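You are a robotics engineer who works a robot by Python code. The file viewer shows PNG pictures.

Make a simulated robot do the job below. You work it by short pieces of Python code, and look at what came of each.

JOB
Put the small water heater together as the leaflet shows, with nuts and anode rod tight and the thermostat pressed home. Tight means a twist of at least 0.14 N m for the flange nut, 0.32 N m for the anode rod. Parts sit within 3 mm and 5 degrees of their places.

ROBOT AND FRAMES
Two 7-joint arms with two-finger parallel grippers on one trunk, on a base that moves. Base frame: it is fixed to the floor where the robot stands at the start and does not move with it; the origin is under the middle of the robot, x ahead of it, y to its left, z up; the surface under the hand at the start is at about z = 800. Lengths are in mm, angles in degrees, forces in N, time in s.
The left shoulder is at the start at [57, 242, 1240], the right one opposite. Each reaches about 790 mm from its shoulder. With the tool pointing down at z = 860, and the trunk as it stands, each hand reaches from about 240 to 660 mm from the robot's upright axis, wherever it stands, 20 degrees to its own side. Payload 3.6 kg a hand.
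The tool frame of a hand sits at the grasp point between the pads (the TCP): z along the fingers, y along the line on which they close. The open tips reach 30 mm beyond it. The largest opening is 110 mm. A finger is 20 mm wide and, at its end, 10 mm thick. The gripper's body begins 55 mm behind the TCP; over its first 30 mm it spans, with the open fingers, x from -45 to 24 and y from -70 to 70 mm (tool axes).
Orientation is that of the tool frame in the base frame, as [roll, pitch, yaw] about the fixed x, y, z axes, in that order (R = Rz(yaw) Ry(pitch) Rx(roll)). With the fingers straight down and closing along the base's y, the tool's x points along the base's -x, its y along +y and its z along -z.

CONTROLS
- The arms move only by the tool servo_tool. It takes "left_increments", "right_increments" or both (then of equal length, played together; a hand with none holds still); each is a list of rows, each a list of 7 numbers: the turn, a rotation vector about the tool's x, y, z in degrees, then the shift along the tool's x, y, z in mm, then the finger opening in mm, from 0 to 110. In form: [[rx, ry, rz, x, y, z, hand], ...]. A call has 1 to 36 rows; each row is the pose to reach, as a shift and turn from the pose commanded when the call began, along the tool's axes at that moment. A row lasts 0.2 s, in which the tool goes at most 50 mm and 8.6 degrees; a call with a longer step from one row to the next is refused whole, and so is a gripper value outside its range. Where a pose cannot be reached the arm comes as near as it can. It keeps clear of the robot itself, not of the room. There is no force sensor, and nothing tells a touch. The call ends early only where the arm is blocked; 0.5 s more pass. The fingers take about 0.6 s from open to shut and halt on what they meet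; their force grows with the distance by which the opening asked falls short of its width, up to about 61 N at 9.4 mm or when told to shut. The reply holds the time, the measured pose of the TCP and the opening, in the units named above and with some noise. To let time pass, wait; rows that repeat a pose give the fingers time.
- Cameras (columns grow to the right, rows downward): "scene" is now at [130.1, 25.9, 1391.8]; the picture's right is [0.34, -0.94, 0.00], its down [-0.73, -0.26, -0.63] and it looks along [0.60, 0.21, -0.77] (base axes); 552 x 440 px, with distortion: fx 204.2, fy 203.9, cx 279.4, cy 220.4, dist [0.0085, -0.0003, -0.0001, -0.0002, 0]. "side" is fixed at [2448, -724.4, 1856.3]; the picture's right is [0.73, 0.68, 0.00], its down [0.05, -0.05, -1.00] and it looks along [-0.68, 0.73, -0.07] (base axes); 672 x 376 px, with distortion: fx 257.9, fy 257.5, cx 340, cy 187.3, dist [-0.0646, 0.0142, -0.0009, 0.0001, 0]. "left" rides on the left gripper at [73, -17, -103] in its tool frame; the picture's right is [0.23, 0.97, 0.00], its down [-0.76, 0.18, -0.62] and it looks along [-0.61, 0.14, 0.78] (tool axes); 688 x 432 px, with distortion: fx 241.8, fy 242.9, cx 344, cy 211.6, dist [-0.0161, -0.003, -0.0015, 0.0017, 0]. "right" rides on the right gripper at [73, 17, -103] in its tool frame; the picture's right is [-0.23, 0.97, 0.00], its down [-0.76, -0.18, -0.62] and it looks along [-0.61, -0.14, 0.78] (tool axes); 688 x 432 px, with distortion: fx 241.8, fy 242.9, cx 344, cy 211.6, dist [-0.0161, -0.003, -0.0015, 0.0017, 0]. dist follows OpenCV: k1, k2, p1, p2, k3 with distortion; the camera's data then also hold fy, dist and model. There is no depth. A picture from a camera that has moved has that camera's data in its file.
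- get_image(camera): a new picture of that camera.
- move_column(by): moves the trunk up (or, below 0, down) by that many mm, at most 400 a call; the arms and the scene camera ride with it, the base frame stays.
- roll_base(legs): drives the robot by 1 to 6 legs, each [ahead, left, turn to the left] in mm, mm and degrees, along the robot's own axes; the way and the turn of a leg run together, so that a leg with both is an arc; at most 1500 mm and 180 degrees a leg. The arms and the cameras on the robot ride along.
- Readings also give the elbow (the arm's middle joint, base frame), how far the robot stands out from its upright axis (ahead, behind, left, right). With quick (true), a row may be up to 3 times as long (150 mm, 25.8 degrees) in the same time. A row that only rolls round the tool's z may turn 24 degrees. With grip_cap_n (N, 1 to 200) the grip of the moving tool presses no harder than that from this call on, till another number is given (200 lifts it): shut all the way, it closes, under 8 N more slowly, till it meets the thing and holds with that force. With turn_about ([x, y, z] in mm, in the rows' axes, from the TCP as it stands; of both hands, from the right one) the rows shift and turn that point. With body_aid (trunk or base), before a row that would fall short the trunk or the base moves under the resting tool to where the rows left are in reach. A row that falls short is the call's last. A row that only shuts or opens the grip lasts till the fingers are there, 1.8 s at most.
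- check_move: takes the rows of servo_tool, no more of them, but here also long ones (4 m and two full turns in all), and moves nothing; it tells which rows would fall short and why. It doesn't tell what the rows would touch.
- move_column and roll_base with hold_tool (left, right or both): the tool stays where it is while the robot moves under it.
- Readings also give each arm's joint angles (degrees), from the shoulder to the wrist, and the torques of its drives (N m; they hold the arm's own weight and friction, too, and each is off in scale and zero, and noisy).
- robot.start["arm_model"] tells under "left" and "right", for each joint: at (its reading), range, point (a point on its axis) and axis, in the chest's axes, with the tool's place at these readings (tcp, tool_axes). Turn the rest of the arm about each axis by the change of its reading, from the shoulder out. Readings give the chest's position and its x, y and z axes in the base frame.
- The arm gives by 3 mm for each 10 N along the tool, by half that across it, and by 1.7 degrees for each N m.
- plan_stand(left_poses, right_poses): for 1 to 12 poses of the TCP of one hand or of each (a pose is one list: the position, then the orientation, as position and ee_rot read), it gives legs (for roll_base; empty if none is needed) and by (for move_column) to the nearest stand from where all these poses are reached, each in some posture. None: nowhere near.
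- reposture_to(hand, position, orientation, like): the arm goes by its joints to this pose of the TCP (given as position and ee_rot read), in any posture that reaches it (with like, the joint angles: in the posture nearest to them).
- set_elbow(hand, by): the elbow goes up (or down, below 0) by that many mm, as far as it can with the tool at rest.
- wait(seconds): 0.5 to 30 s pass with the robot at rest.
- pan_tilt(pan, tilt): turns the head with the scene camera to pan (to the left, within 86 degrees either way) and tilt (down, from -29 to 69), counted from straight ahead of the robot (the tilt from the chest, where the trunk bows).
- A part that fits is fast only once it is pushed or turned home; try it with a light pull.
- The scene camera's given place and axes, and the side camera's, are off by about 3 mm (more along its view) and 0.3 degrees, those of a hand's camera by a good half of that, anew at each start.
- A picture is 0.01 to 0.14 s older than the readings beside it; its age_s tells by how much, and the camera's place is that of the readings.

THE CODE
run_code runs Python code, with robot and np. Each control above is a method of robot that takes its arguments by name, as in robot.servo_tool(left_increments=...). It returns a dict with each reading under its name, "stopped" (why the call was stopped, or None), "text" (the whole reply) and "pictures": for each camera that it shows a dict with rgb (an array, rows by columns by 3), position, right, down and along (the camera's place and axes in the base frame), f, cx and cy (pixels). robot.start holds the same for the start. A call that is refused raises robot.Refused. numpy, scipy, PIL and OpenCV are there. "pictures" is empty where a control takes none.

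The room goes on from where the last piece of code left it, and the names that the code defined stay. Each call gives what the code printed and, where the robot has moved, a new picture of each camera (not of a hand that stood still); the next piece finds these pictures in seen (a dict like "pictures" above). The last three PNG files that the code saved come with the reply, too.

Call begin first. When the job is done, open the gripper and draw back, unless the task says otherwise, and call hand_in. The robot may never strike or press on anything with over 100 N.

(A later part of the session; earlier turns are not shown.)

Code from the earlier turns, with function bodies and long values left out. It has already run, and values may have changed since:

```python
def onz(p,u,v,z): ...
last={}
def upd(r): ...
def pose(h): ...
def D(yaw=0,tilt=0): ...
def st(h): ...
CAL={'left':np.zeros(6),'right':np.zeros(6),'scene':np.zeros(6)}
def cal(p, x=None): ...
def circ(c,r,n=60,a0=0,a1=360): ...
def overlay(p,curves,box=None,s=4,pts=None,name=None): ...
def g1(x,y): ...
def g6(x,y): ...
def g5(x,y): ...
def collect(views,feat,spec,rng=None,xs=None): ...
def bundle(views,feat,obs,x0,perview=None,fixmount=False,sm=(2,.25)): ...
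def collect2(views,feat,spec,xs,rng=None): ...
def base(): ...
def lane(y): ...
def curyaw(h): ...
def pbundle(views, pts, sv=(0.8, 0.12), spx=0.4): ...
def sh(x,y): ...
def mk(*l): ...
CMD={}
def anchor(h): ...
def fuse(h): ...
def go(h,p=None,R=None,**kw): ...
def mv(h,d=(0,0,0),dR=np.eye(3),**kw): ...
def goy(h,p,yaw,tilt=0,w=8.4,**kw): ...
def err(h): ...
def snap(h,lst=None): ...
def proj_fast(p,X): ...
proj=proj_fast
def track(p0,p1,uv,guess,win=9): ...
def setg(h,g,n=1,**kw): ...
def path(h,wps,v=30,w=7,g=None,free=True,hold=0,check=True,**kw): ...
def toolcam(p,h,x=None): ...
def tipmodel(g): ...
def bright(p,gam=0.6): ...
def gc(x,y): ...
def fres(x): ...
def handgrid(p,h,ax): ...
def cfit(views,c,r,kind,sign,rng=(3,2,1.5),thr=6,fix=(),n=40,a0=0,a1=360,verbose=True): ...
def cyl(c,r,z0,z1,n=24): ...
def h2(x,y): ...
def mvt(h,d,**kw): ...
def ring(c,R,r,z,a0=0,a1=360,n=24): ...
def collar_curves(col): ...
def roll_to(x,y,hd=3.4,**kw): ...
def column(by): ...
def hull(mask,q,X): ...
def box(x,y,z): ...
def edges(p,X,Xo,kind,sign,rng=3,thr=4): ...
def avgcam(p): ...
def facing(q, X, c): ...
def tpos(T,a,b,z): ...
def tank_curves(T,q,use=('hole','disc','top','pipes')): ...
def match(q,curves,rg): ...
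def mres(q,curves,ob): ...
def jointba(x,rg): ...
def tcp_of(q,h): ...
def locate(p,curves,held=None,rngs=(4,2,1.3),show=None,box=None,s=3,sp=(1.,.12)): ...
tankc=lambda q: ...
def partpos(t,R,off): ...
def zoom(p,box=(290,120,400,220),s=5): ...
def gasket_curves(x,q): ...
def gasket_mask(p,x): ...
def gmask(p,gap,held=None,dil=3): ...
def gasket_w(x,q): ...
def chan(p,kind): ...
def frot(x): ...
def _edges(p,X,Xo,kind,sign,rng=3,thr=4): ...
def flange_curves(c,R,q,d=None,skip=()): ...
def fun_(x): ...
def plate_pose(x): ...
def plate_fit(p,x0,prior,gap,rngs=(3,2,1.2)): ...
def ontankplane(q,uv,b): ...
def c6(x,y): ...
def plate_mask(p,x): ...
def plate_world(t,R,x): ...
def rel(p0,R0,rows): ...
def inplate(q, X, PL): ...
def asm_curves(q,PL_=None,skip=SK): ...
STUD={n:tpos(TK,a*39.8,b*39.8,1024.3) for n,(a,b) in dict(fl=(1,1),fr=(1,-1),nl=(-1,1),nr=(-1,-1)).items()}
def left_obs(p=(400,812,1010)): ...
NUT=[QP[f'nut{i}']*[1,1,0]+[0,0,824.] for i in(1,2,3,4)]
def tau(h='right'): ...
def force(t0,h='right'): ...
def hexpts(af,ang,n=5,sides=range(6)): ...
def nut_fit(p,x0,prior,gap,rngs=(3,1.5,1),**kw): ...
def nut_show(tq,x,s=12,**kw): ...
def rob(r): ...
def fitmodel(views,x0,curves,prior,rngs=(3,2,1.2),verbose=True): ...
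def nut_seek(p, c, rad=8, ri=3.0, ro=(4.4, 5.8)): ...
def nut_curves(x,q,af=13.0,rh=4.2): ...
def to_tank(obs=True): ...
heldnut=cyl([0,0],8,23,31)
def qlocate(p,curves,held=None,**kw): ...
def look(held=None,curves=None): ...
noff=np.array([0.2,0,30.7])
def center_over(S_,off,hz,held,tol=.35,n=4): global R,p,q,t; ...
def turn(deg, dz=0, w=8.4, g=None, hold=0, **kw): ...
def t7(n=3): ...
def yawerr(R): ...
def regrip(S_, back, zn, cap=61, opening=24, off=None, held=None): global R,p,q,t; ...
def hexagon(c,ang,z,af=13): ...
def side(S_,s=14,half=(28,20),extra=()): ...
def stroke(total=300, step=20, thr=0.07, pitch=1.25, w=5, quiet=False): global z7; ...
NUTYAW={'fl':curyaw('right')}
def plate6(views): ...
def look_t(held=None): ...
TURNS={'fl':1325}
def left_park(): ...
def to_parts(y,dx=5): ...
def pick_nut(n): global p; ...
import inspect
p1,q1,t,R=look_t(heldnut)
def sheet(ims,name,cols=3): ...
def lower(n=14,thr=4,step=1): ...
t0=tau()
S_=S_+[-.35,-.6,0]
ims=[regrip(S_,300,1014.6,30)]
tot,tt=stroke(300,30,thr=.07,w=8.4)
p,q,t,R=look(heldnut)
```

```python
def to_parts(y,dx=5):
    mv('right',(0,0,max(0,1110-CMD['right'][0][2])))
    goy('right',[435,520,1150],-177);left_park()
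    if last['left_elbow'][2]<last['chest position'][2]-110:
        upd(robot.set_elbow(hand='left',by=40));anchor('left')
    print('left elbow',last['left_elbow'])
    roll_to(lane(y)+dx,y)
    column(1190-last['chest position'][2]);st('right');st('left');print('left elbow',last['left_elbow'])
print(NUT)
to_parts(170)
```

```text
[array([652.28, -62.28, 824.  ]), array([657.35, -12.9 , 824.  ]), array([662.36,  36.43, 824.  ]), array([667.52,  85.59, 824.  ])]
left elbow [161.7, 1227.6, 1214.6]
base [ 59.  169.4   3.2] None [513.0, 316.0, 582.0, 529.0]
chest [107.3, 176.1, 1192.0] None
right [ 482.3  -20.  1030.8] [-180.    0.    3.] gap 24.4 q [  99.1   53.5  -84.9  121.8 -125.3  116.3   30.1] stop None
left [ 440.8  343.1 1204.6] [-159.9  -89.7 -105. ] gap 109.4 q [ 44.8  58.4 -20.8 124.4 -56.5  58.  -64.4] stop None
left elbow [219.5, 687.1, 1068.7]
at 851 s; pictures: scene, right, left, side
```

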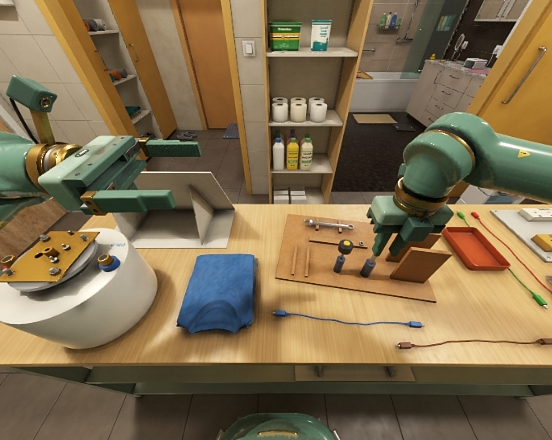

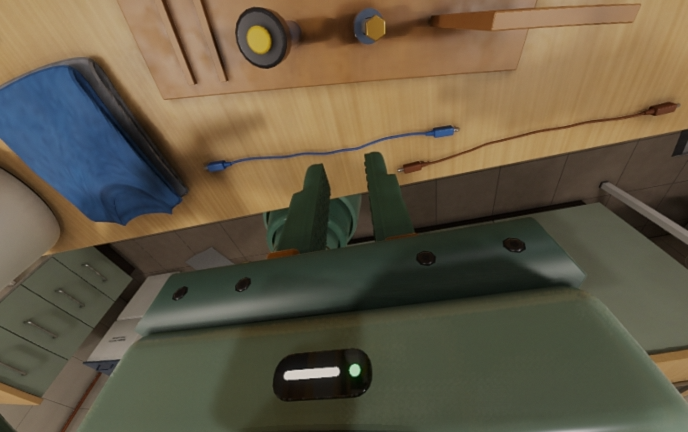

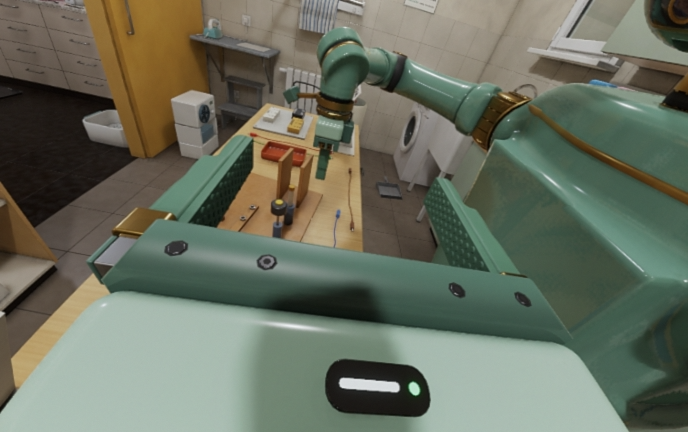

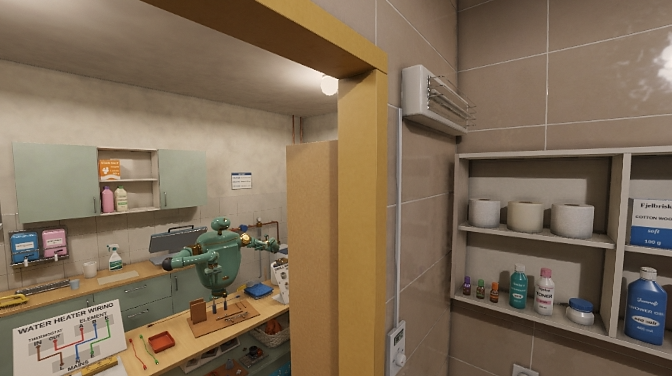

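```python
xn=pick_nut(NUT[1]+[1,.5,0]);print(xn)
```

```text
fit [ 0.5   0.65 41.   -0.1 ] n 51 med 0.13
[(np.float64(851.0), np.float64(-0.5)), (np.float64(850.0), np.float64(-0.0)), (np.float64(849.0), np.float64(-0.7)), (np.float64(848.0), np.float64(2.4)), (np.float64(847.0), np.float64(1.5)), (np.float64(846.0), np.float64(6.1))]
fit [ 0.98 -0.34 24.4   0.03] n 52 med 0.14
fit [ 0.19 -0.34 24.4   0.23] n 51 med 0.15
gap 11.9
right [ 659.7  -12.1 1014.8] [-180.     0.2   -6. ] gap 11.9 q [ 100.5   32.4  -89.9   72.1 -125.1  112.1   12.7] stop None
fit [-0.28 -0.09 24.4   0.14] n 33 med 0.34
[-0.28 -0.09 24.4   0.14]
at 870 s; pictures: scene, right, left, side, a.png
```

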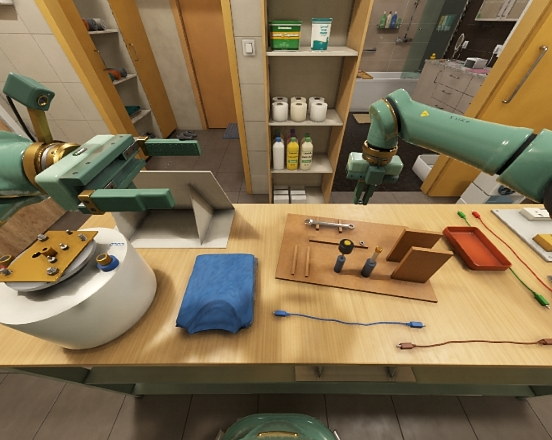

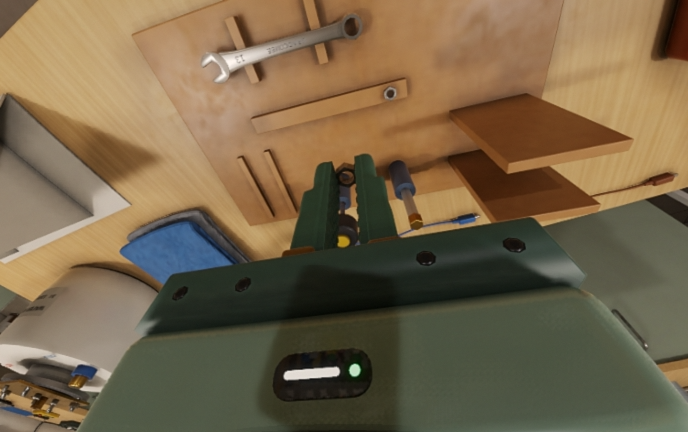

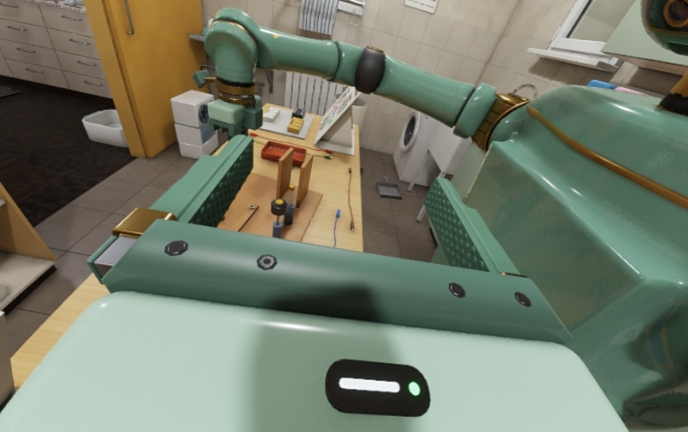

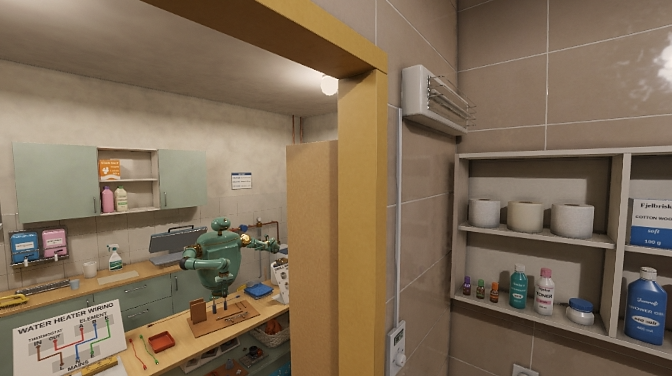

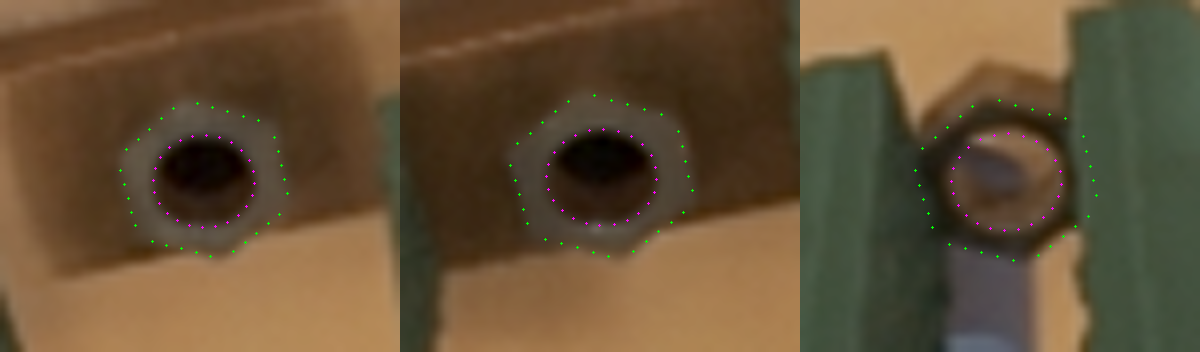

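```python
p=snap('right');pc=cal(avgcam(p),CAL['right'])
for u in [(510,171),(506,161),(632,138),(630,147)]: print(u,onz(pc,u,950))
for u in [(451,111),(527,94)]: print(u,onz(pc,u,808))
to_tank()
def hover(name):
    global S_,p,q,t,R,q1
    S_=np.array(STUD[name]);print(S_)
    goy('right',[S_[0],S_[1],1110],-177)
    goy('right',[S_[0],S_[1],1075],-90)
    p1,q1,t,R=look_t(heldnut)
    goy('right',[S_[0],S_[1],1075],10);st('right')
hover('nl')
```

```text
Traceback (most recent call last):
  File "code105", line 2, in <module>
    for u in [(510,171),(506,161),(632,138),(630,147)]: print(u,onz(pc,u,950))
                                                                ~~~^^^^^^^^^^
TypeError: onz() missing 1 required positional argument: 'z'
at 870 s; pictures: scene, side
```

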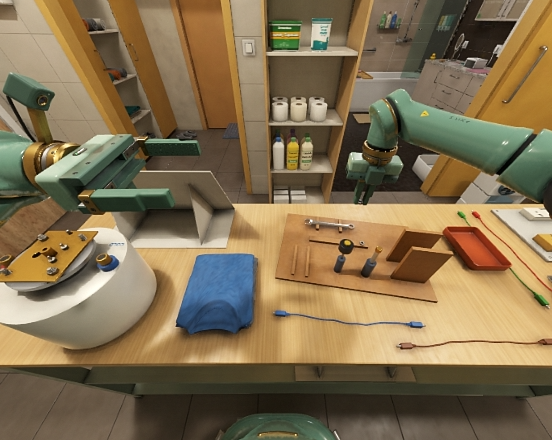

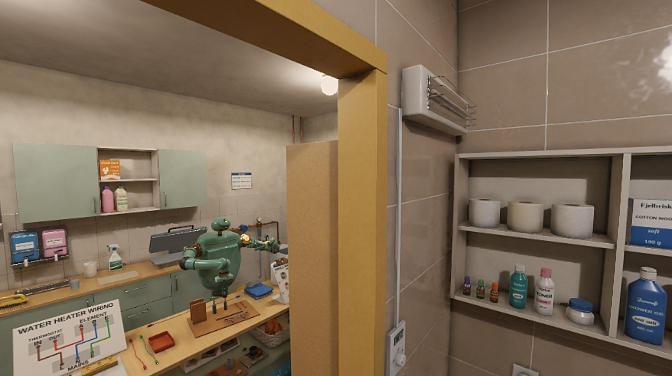

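```python
for u in [(510,171),(506,161),(632,138),(630,147)]: print(u,onz(pc,*u,950))
for u in [(451,111),(527,94)]: print(u,onz(pc,*u,808))
to_tank()
def hover(name):
    global S_,p,q,t,R,q1
    S_=np.array(STUD[name]);print(S_)
    goy('right',[S_[0],S_[1],1110],-177)
    goy('right',[S_[0],S_[1],1075],-90)
    p1,q1,t,R=look_t(heldnut)
    goy('right',[S_[0],S_[1],1075],10);st('right')
hover('nl')
```

```text
(510, 171) [ 599.46 -129.25  950.  ]
(506, 161) [ 609.87 -125.65  950.  ]
(632, 138) [ 599.33 -214.09  950.  ]
(630, 147) [ 591.55 -215.2   950.  ]
(451, 111) [ 603.25 -131.5   808.  ]
(527, 94) [ 594.01 -219.36  808.  ]
chest [79.3, 173.8, 1309.9] None
base [  3.7 717.4   3.7] None [530.0, 316.0, 563.0, 517.0]
left [ 400.4  810.  1011. ] [ 94.9 -89.8  -0.7] gap 109.4 q [  21.5   32.2  -38.3   90.1  -69.9   67.9 -113. ] stop None
right [ 446.7  534.4 1151.5] [179.7  -0.3   0.4] gap 11.9 q [  96.3   47.9  -87.4  110.5 -125.1  115.1   27.8] stop None
[ 385.56  679.42 1025.41]
right [ 385.8  679.5 1074.6] [ 179.9    0.1 -170. ] gap 11.9 q [ 104.4   22.5 -110.3  112.2 -111.    84.7 -123.4] stop None
at 891 s; pictures: scene, right, left, side
```

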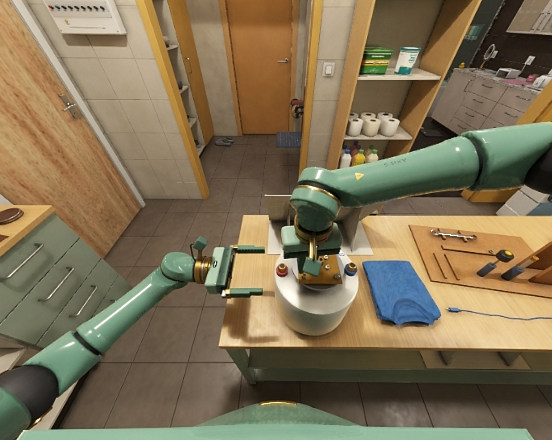

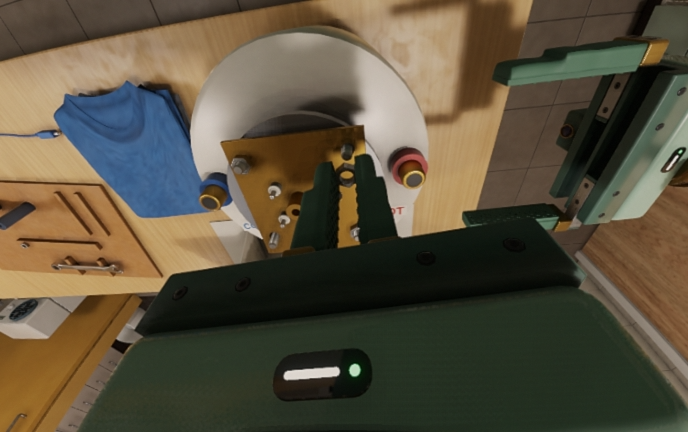

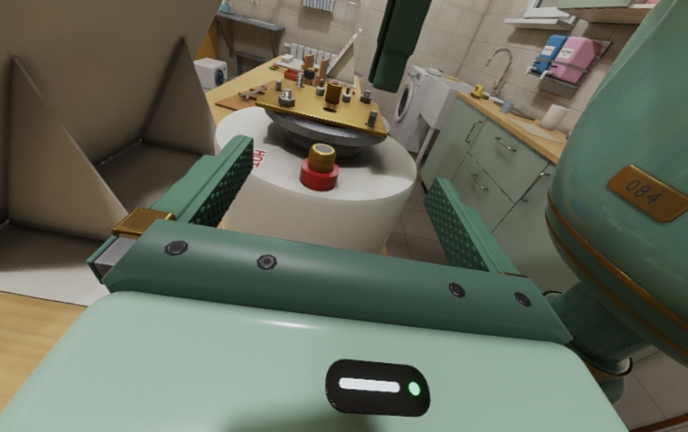

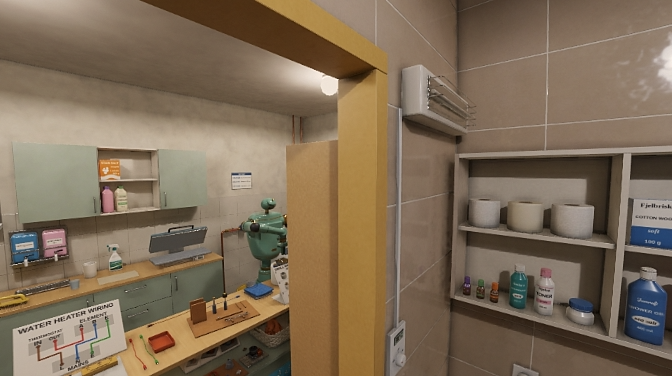

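```python
noff=[-.1,0,30.7]
def set_on():
    global p,q,t,R
    turn(-15);p,q,t,R=look(heldnut)
    mv('right',(0,0,-12),v=6,free=False);p,q,t,R=look(heldnut)
    center_over(S_,noff,2.5,heldnut)
    ims=[overlay(bright(q,.75),[circ(S_,4,16),circ(partpos(t,R,[noff[0],0,24.4]),4,16)],(310,135,385,205),6),side(S_)]
    F=lower()
    p,q,t,R=look(heldnut);print(partpos(t,R,noff)-S_)
    xn,tq=nut_fit(p,[0.,0,24.4,0],[.7,.3,1,2],12,(1.5,1))
    sheet(ims+[zoom(p,(310,135,385,205),6),side(S_)],'a.png',2)
    return partpos(t,R,noff)-S_
e=set_on()
```

```text
part - target [-0.57  0.59  2.47]
  part - target [ 0.1  -0.33  1.98]
   1056.9 0.1 1.0 -1.2
   1055.9 0.4 -0.6 0.7
   1054.9 0.1 -0.9 1.2
   1053.9 -0.6 -0.4 1.4
   1052.9 0.5 -0.5 0.5
   1051.9 0.0 -0.7 1.2
   1050.9 0.6 -0.6 0.3
   1049.9 0.1 -0.5 0.8
   1048.9 -0.4 -0.6 0.9
   1047.9 -1.6 -0.5 -0.2
   1046.9 -1.1 -1.1 2.0
   1045.9 -1.6 -2.1 5.9
[-0.18  0.08 -8.2 ]
fit [-0.05  0.17 24.62 -0.31] n 17 med 0.17
at 902 s; pictures: scene, right, side, a.png
```

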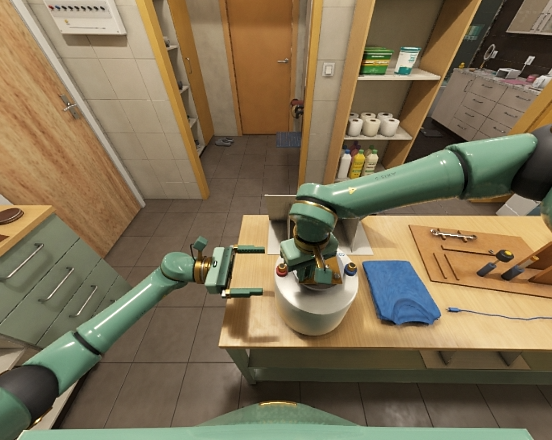

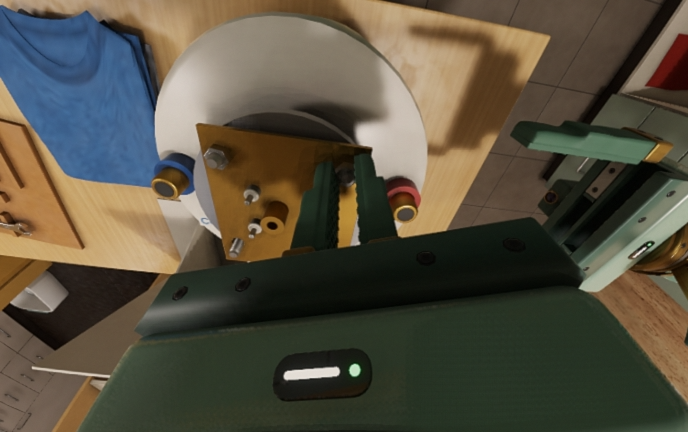

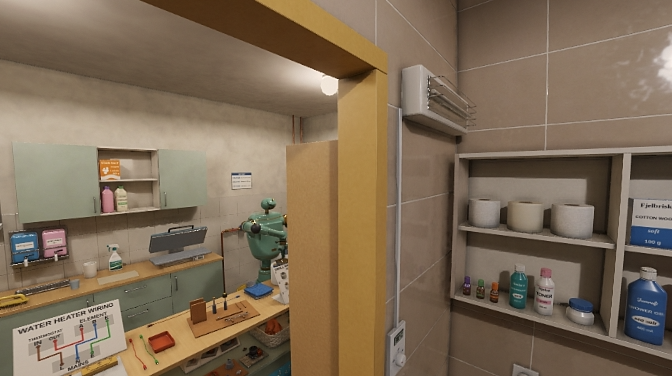

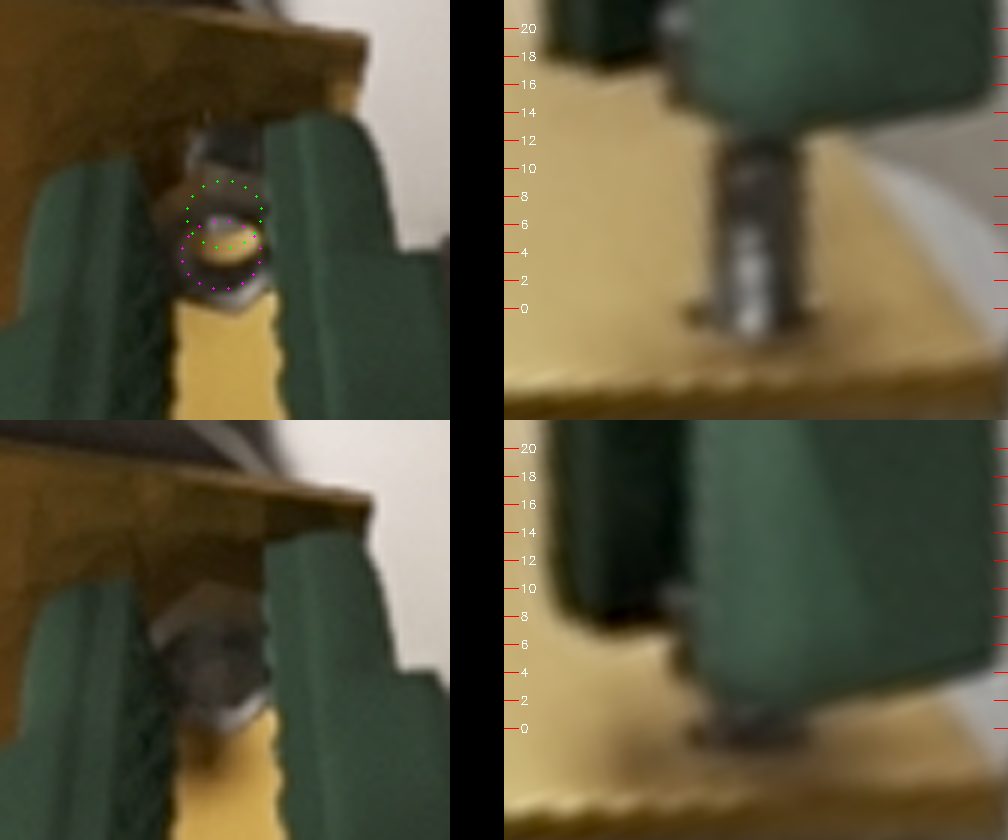

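```python
def first_stroke(name):
    global p,q,t,R
    mv('right',(0,0,1),free=False)
    tot,tt=stroke(300,60,thr=.09,w=8.4);TURNS[name]=tot;st('right')
    p,q,t,R=look(heldnut);a=partpos(t,R,noff)-S_;print(a)
    t0=tau();mv('right',(0,0,4),v=3,free=False);F=force(t0);print('pull',F);p2,q,t,R=look(heldnut);b=partpos(t,R,noff)-S_;print(b)
    mv('right',(0,0,-3),v=3,free=False)
    sheet([zoom(p,(300,120,400,220),5),side(S_)],'a.png',2)
    return F,a,b
first_stroke('nl')
```

```text
turned 300 torques [np.float64(0.03), np.float64(0.03), np.float64(0.0), np.float64(0.03), np.float64(-0.02)] gap 11.9 z 1046.2 lag -0.30
right [ 385.5  678.4 1046.2] [-179.9   -0.1  -95.3] gap 11.9 q [  72.    24.4  -79.6  111.1 -149.7  121.4  140.9] stop None
[-0.1   0.26 -9.3 ]
pull [ -2.42   3.61 -11.7 ]
[-0.12  0.09 -9.18]
at 915 s; pictures: scene, right, side, a.png
```

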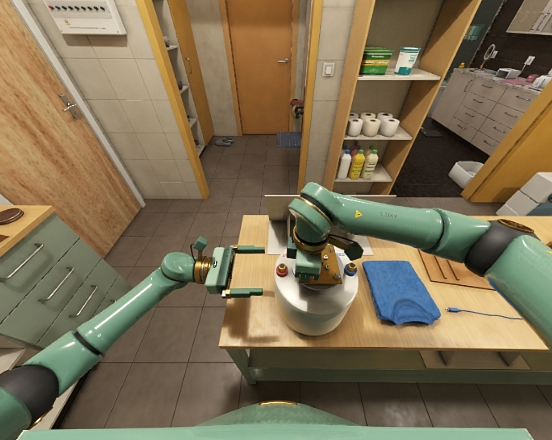

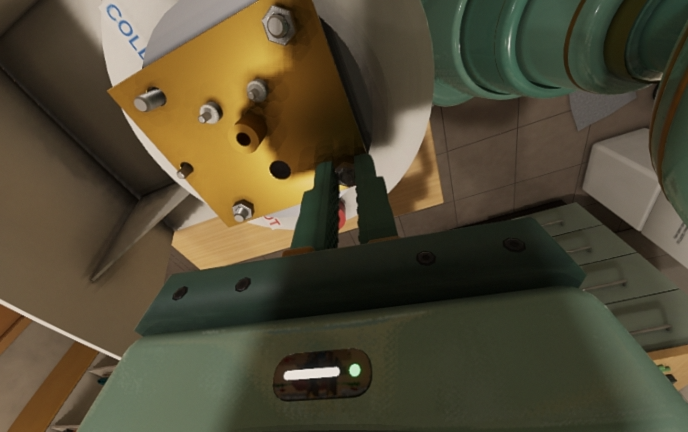

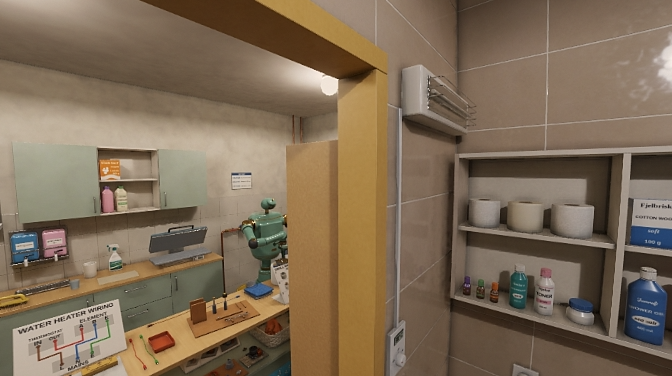

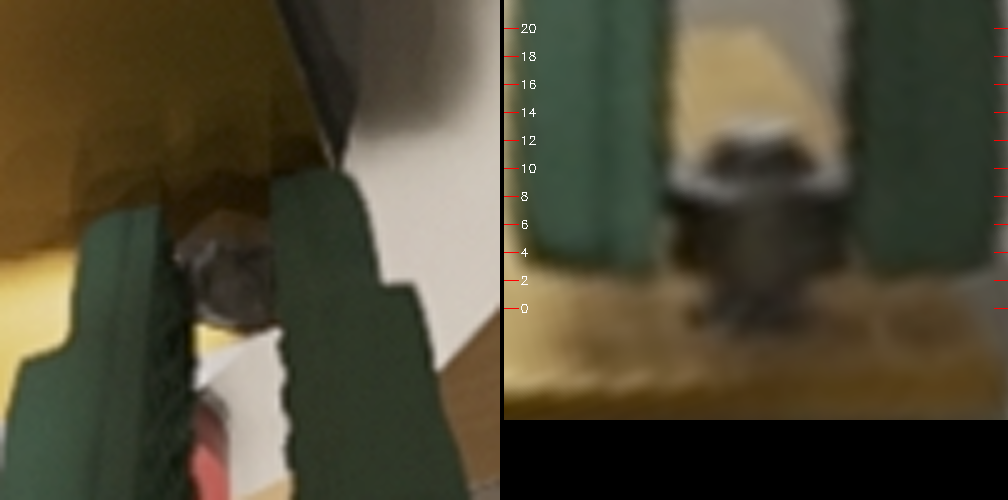

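```python
def run_down(name):
    global p,q,t,R
    ims=[]
    for zn in (1015.3,1014.6,1014.6):
        ims.append(regrip(S_,300,zn,30))
        assert 11<last['right_finger_gap']<13
        tot,tt=stroke(300,60 if zn>1015 else 30,thr=.08,w=8.4);TURNS[name]+=tot
        p,q,t,R=look(heldnut);print(partpos(t,R,noff)-S_);ims.append(side(S_))
        if tot<300: break
    NUTYAW[name]=curyaw('right');print(TURNS,NUTYAW)
    setg('right',24,2);mv('right',(0,0,45),v=12,free=False);ims.append(side(S_));goy('right',None,-177);st('right');sheet(ims,'a.png',4)
run_down('nl')
```

```text
regrip error [0.26 0.61 0.19]
  gap 12.1
  turned 300 torques [np.float64(-0.01), np.float64(0.02), np.float64(0.02), np.float64(0.02), np.float64(0.04)] gap 12.3 z 1044.4 lag -0.20
[ -0.17  -0.1  -11.52]
  regrip error [ 0.22 -0.22 -0.18]
  gap 11.8
  turned 300 torques [np.float64(-0.02), np.float64(0.02), np.float64(0.02), np.float64(0.02), np.float64(0.03), np.float64(0.02), np.float64(0.02), np.float64(0.02), np.float64(0.02), np.float64(0.02)] gap 11.8 z 1044.0 lag -0.10
[ -0.11   0.38 -11.84]
  regrip error [-0.12 -0.23  0.13]
  gap 12.2
  turned 300 torques [np.float64(0.02), np.float64(0.02), np.float64(0.02), np.float64(-0.07), np.float64(-0.01), np.float64(0.0), np.float64(0.03), np.float64(0.03), np.float64(0.03), np.float64(0.03)] gap 12.2 z 1043.6 lag -0.00
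[  0.01   0.53 -12.13]
{'fl': 1325, 'nr': 1200, 'nl': 1200} {'fl': np.float64(-55.10069814268856), 'nr': np.float64(-275.1979056027718), 'nl': np.float64(-274.90104720499437)}
right [ 384.   678.8 1087.1] [179.9   0.    3.2] gap 24.2 q [  90.9   25.3  -93.1  112.4 -127.2  105.6   54.4] stop None
at 984 s; pictures: scene, right, side
```

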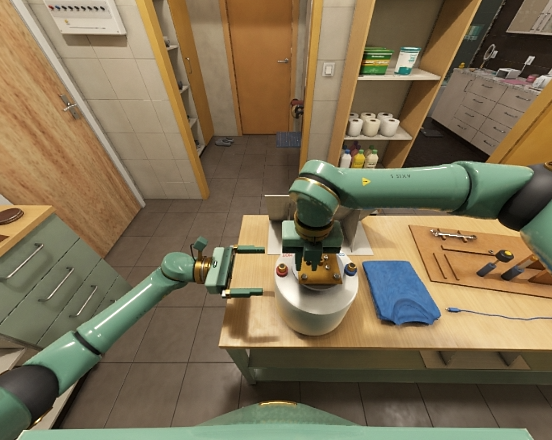

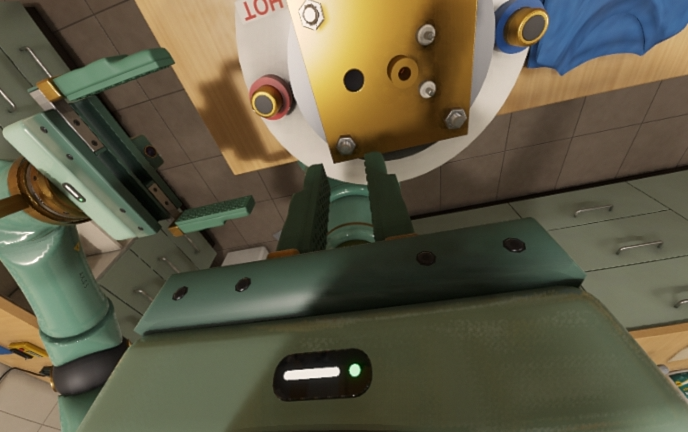

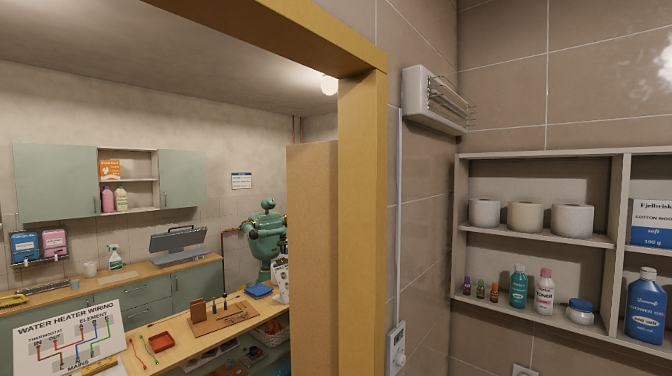

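```python
to_parts(150)
n=NUT[0]+[1,.5,0]
setg('right',30,2);goy('right',[n[0],n[1],1010],-186);go('right',[n[0],n[1],905],D(-186),v=15);st('right')
ps=snap('scene');pl=snap('left');p=snap('right')
t_,R_=pose('right')
box=lambda z:np.array([t_+R_@np.array([x,y,-z]) for x in np.linspace(-45,24,12) for y in (-55,55)]+[t_+R_@np.array([x,y,-z]) for y in np.linspace(-55,55,16) for x in (-45,24)])
wall=np.array([[609.9,-125.7,z] for z in np.linspace(808,950,12)]+[[599.5,-125.,z] for z in np.linspace(808,950,12)])
u=np.round(proj(ps,t_+[0,0,40])).astype(int)
a=overlay(cal(ps) if 'scene' in CAL else ps,[box(55),box(102),wall],(u[0]-45,u[1]-50,u[0]+55,u[1]+50),7)
u=np.round(proj(pl,t_+[0,0,40])).astype(int)
b=overlay(cal(pl),[box(55),box(102),wall],(u[0]-45,u[1]-50,u[0]+55,u[1]+50),7)
sheet([a,b],'a.png',2)
```

```text
left elbow [157.9, 1230.7, 1214.1]
base [ 51.5 159.9   3.3] None [520.0, 316.0, 580.0, 531.0]
chest [104.0, 160.5, 1192.0] None
right [ 484.6  -41.8 1032. ] [179.8  -0.2   2.7] gap 24.2 q [ 100.6   53.9  -86.4  120.5 -124.6  115.5   29.1] stop None
left [ 443.6  328.9 1207.1] [-146.2  -89.7 -119.1] gap 109.4 q [ 46.8  57.7 -22.1 122.6 -56.5  59.1 -65.1] stop None
left elbow [223.2, 669.3, 1071.6]
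right [653.8 -63.1 904.4] [179.6   0.   -6.1] gap 30.1 q [  88.    35.3  -89.9   70.8 -126.3   98.4   15.4] stop None
at 1003 s; pictures: scene, right, left, side, a.png
```

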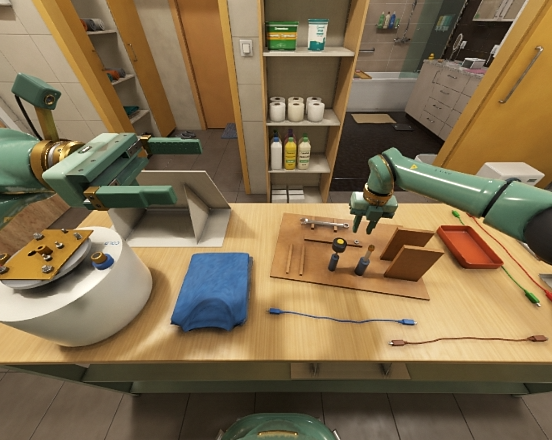

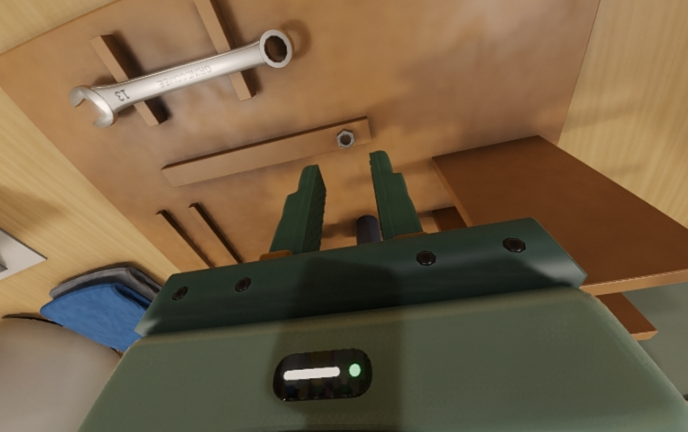

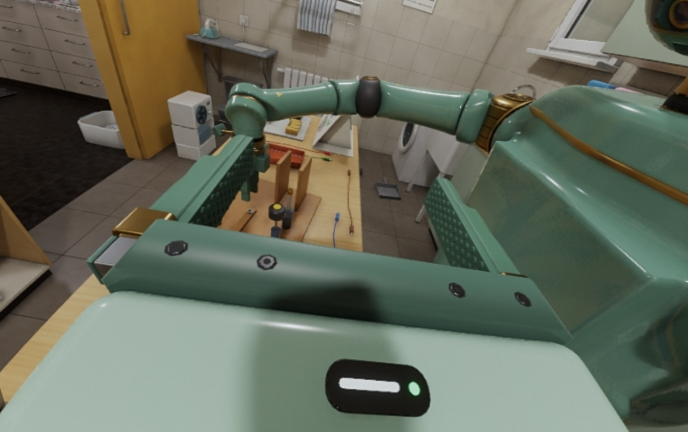

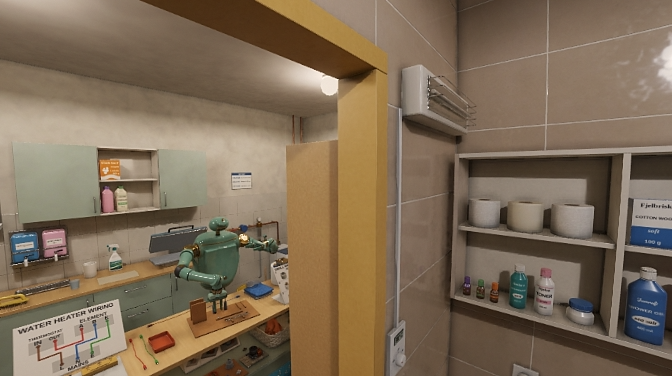

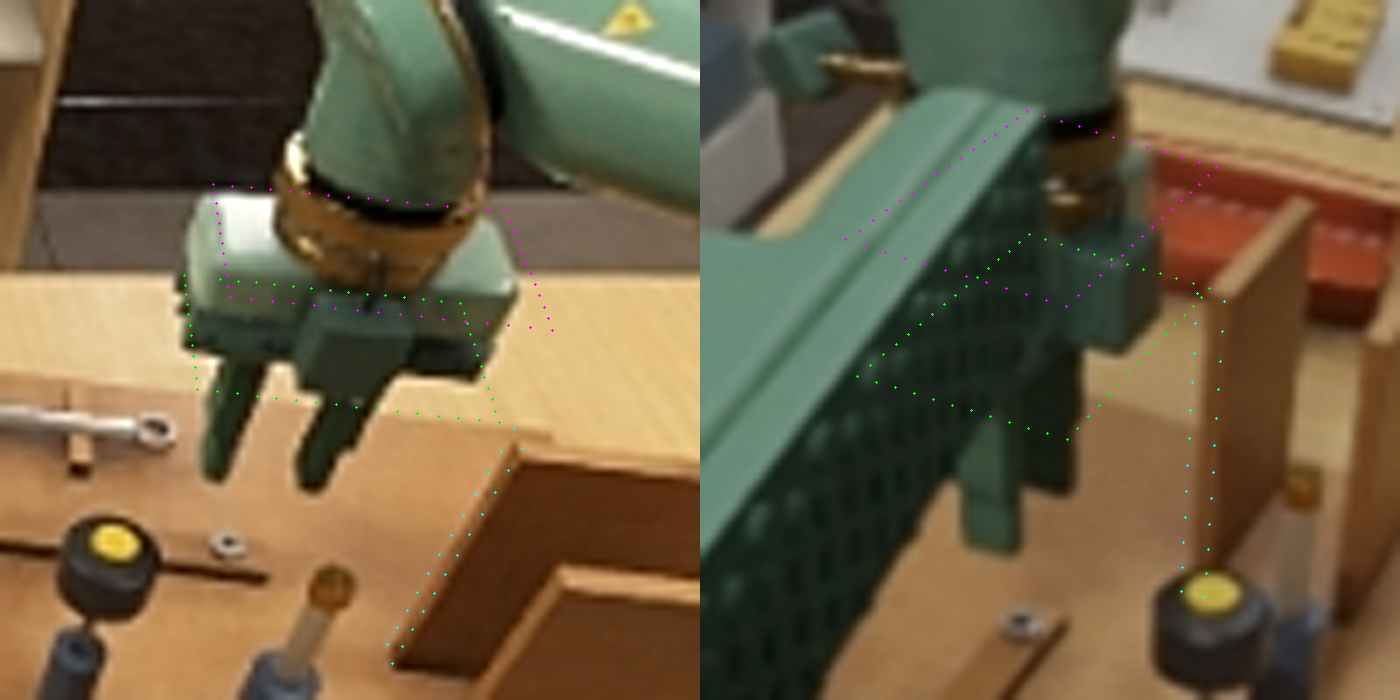

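```python
src=inspect.getsource(pick_nut)
src=src.replace("def pick_nut(n)","def pick_nut_low(n)").replace("    mv('right',(0,0,max(0,1020-CMD['right'][0][2])))\n","").replace("    goy('right',[n[0],n[1],1010],-186)\n","")
exec(src)
xn=pick_nut_low(n);print(xn)
```

```text
Traceback (most recent call last):
  File "code111", line 4, in <module>
    xn=pick_nut_low(n);print(xn)
  File "code80", line 18, in nut_fit
    tq=toolcam(p,'right');tq['mask']=_gmask(p,gap,dil=0)
                                     ~~~~~~^^^^^^^^^^^^^
  File "code46", line 8, in gmask
    hull(m,q,box((-10.5,10.5),(s*gap/2,s*(gap/2+12)),(30.5,0)));hull(m,q,box((-12,12),(s*gap/2,s*(gap/2+17)),(3,-55)))
             ~~~^^^^^^^^^^^^^^^^^^^^^^^^^^^^^^^^^^^^^^^^^^^^^^
TypeError: <lambda>() takes 1 positional argument but 3 were given
at 1007 s; pictures: scene, right, side
```

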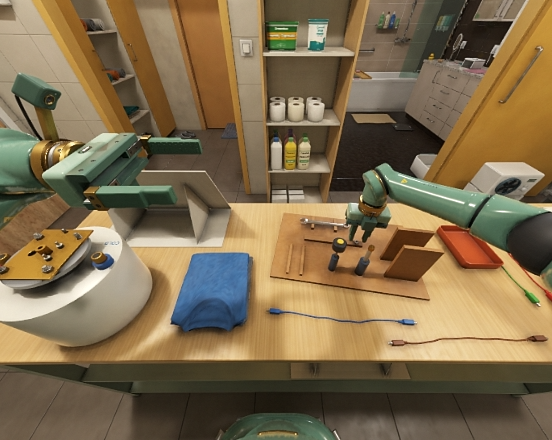

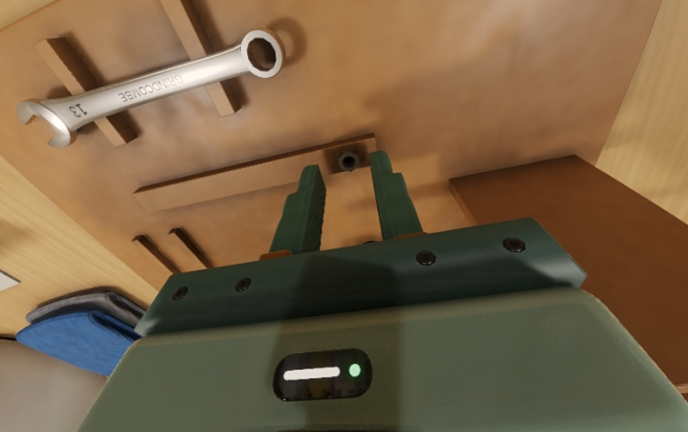

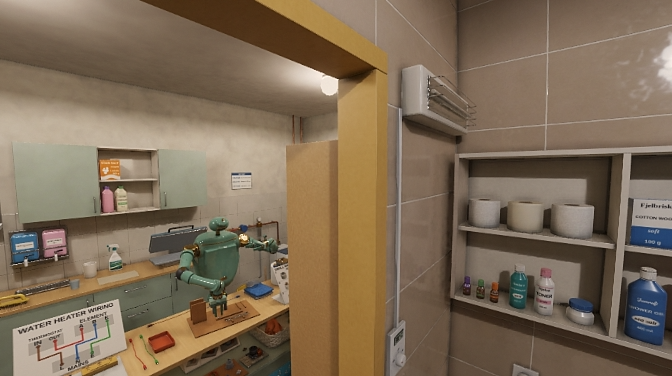

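```python
def box(xs,ys,zs): return np.array([[x,y,z] for x in xs for y in ys for z in zs],float)
src=src.replace("    go('right',[n[0],n[1],900],D(-186),v=20)\n","")
exec(src)
xn=pick_nut_low(NUT[0]+[1,.5,0]);print(xn)
```

```text
fit [ 1.29  1.61 41.13  0.24] n 52 med 0.14
[(np.float64(851.1), np.float64(-1.5)), (np.float64(850.1), np.float64(-0.7)), (np.float64(849.1), np.float64(0.4)), (np.float64(848.1), np.float64(2.1)), (np.float64(847.1), np.float64(4.5))]
fit [ 0.17  0.14 24.4   0.41] n 52 med 0.14
gap 12.1
right [ 654.5  -63.8 1017.8] [179.9  -0.1  -6. ] gap 12.1 q [ 101.3   37.   -91.6   73.8 -123.7  110.7   10.4] stop None
fit [-0.43 -0.11 24.4   0.28] n 32 med 0.30
[-0.43 -0.11 24.4   0.28]
at 1018 s; pictures: scene, right, side, a.png
```

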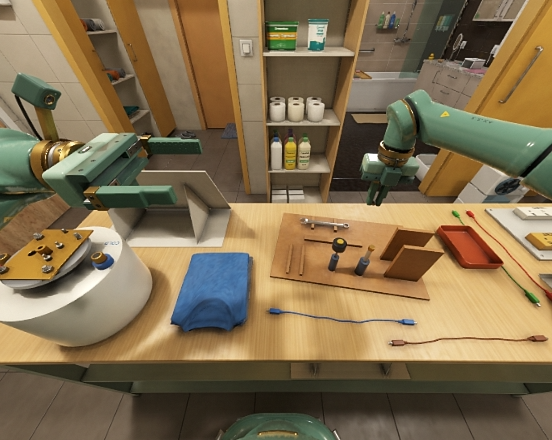

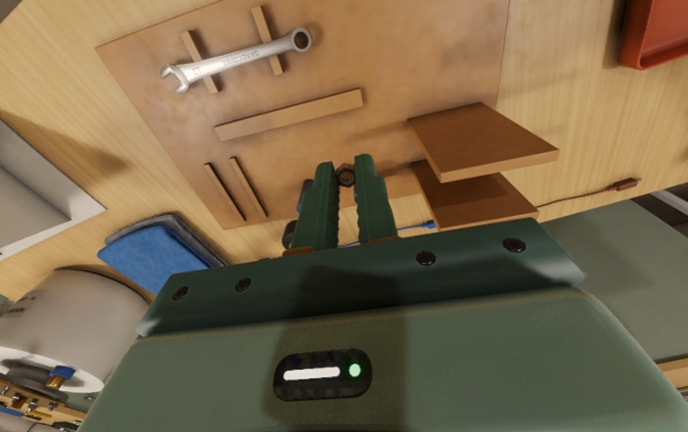

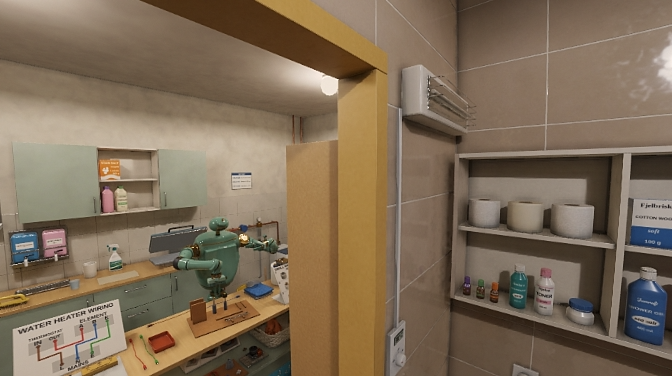

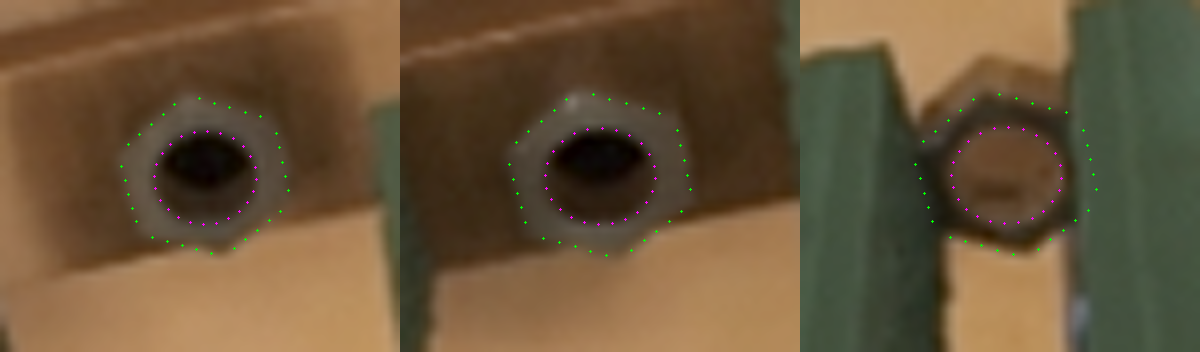

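```python
to_tank();hover('fr');noff=[-.2,0,30.7]
e=set_on()
```

```text
chest [76.1, 158.5, 1309.1] None
base [  8.5 712.8   3.5] None [532.0, 316.0, 559.0, 540.0]
left [ 401.2  812.  1010.9] [-144.9  -89.8 -120.8] gap 109.4 q [  20.1   33.5  -37.4   91.4  -69.4   67.8 -113.6] stop None
right [ 454.9  490.6 1148.7] [180.    0.1   0. ] gap 12.1 q [  94.3   53.   -85.3  110.1 -126.6  116.6   21.7] stop None
[ 470.85  605.98 1025.36]
right [ 469.8  606.4 1075.2] [ 179.8    0.3 -170.2] gap 12.1 q [ 102.6   31.2 -109.8  101.  -110.7   87.4 -144.4] stop None
  part - target [0.07 0.54 3.5 ]
  part - target [-0.38 -0.4   2.  ]
  part - target [ 0.1  -0.39  2.51]
  part - target [0.81 0.72 2.7 ]
   1056.5 -0.5 -1.4 0.7
   1055.5 -0.5 -0.9 0.5
   1054.5 0.0 -0.1 -0.1
   1053.5 -0.6 -1.7 0.8
   1052.5 -0.6 -1.6 1.0
   1051.5 -0.8 -1.8 1.0
   1050.5 -0.1 -0.1 -0.2
   1049.5 -0.9 -1.0 0.8
   1048.5 -0.7 -0.8 -0.2
   1047.5 -1.3 -1.5 0.2
   1046.5 -1.7 -1.0 0.9
   1045.5 -2.0 -1.7 1.3
   1044.5 -1.7 -4.2 4.4
[ 0.03  0.18 -8.61]
fit [-0.19  0.   24.17 -0.26] n 21 med 0.14
at 1054 s; pictures: scene, right, left, side, a.png
```

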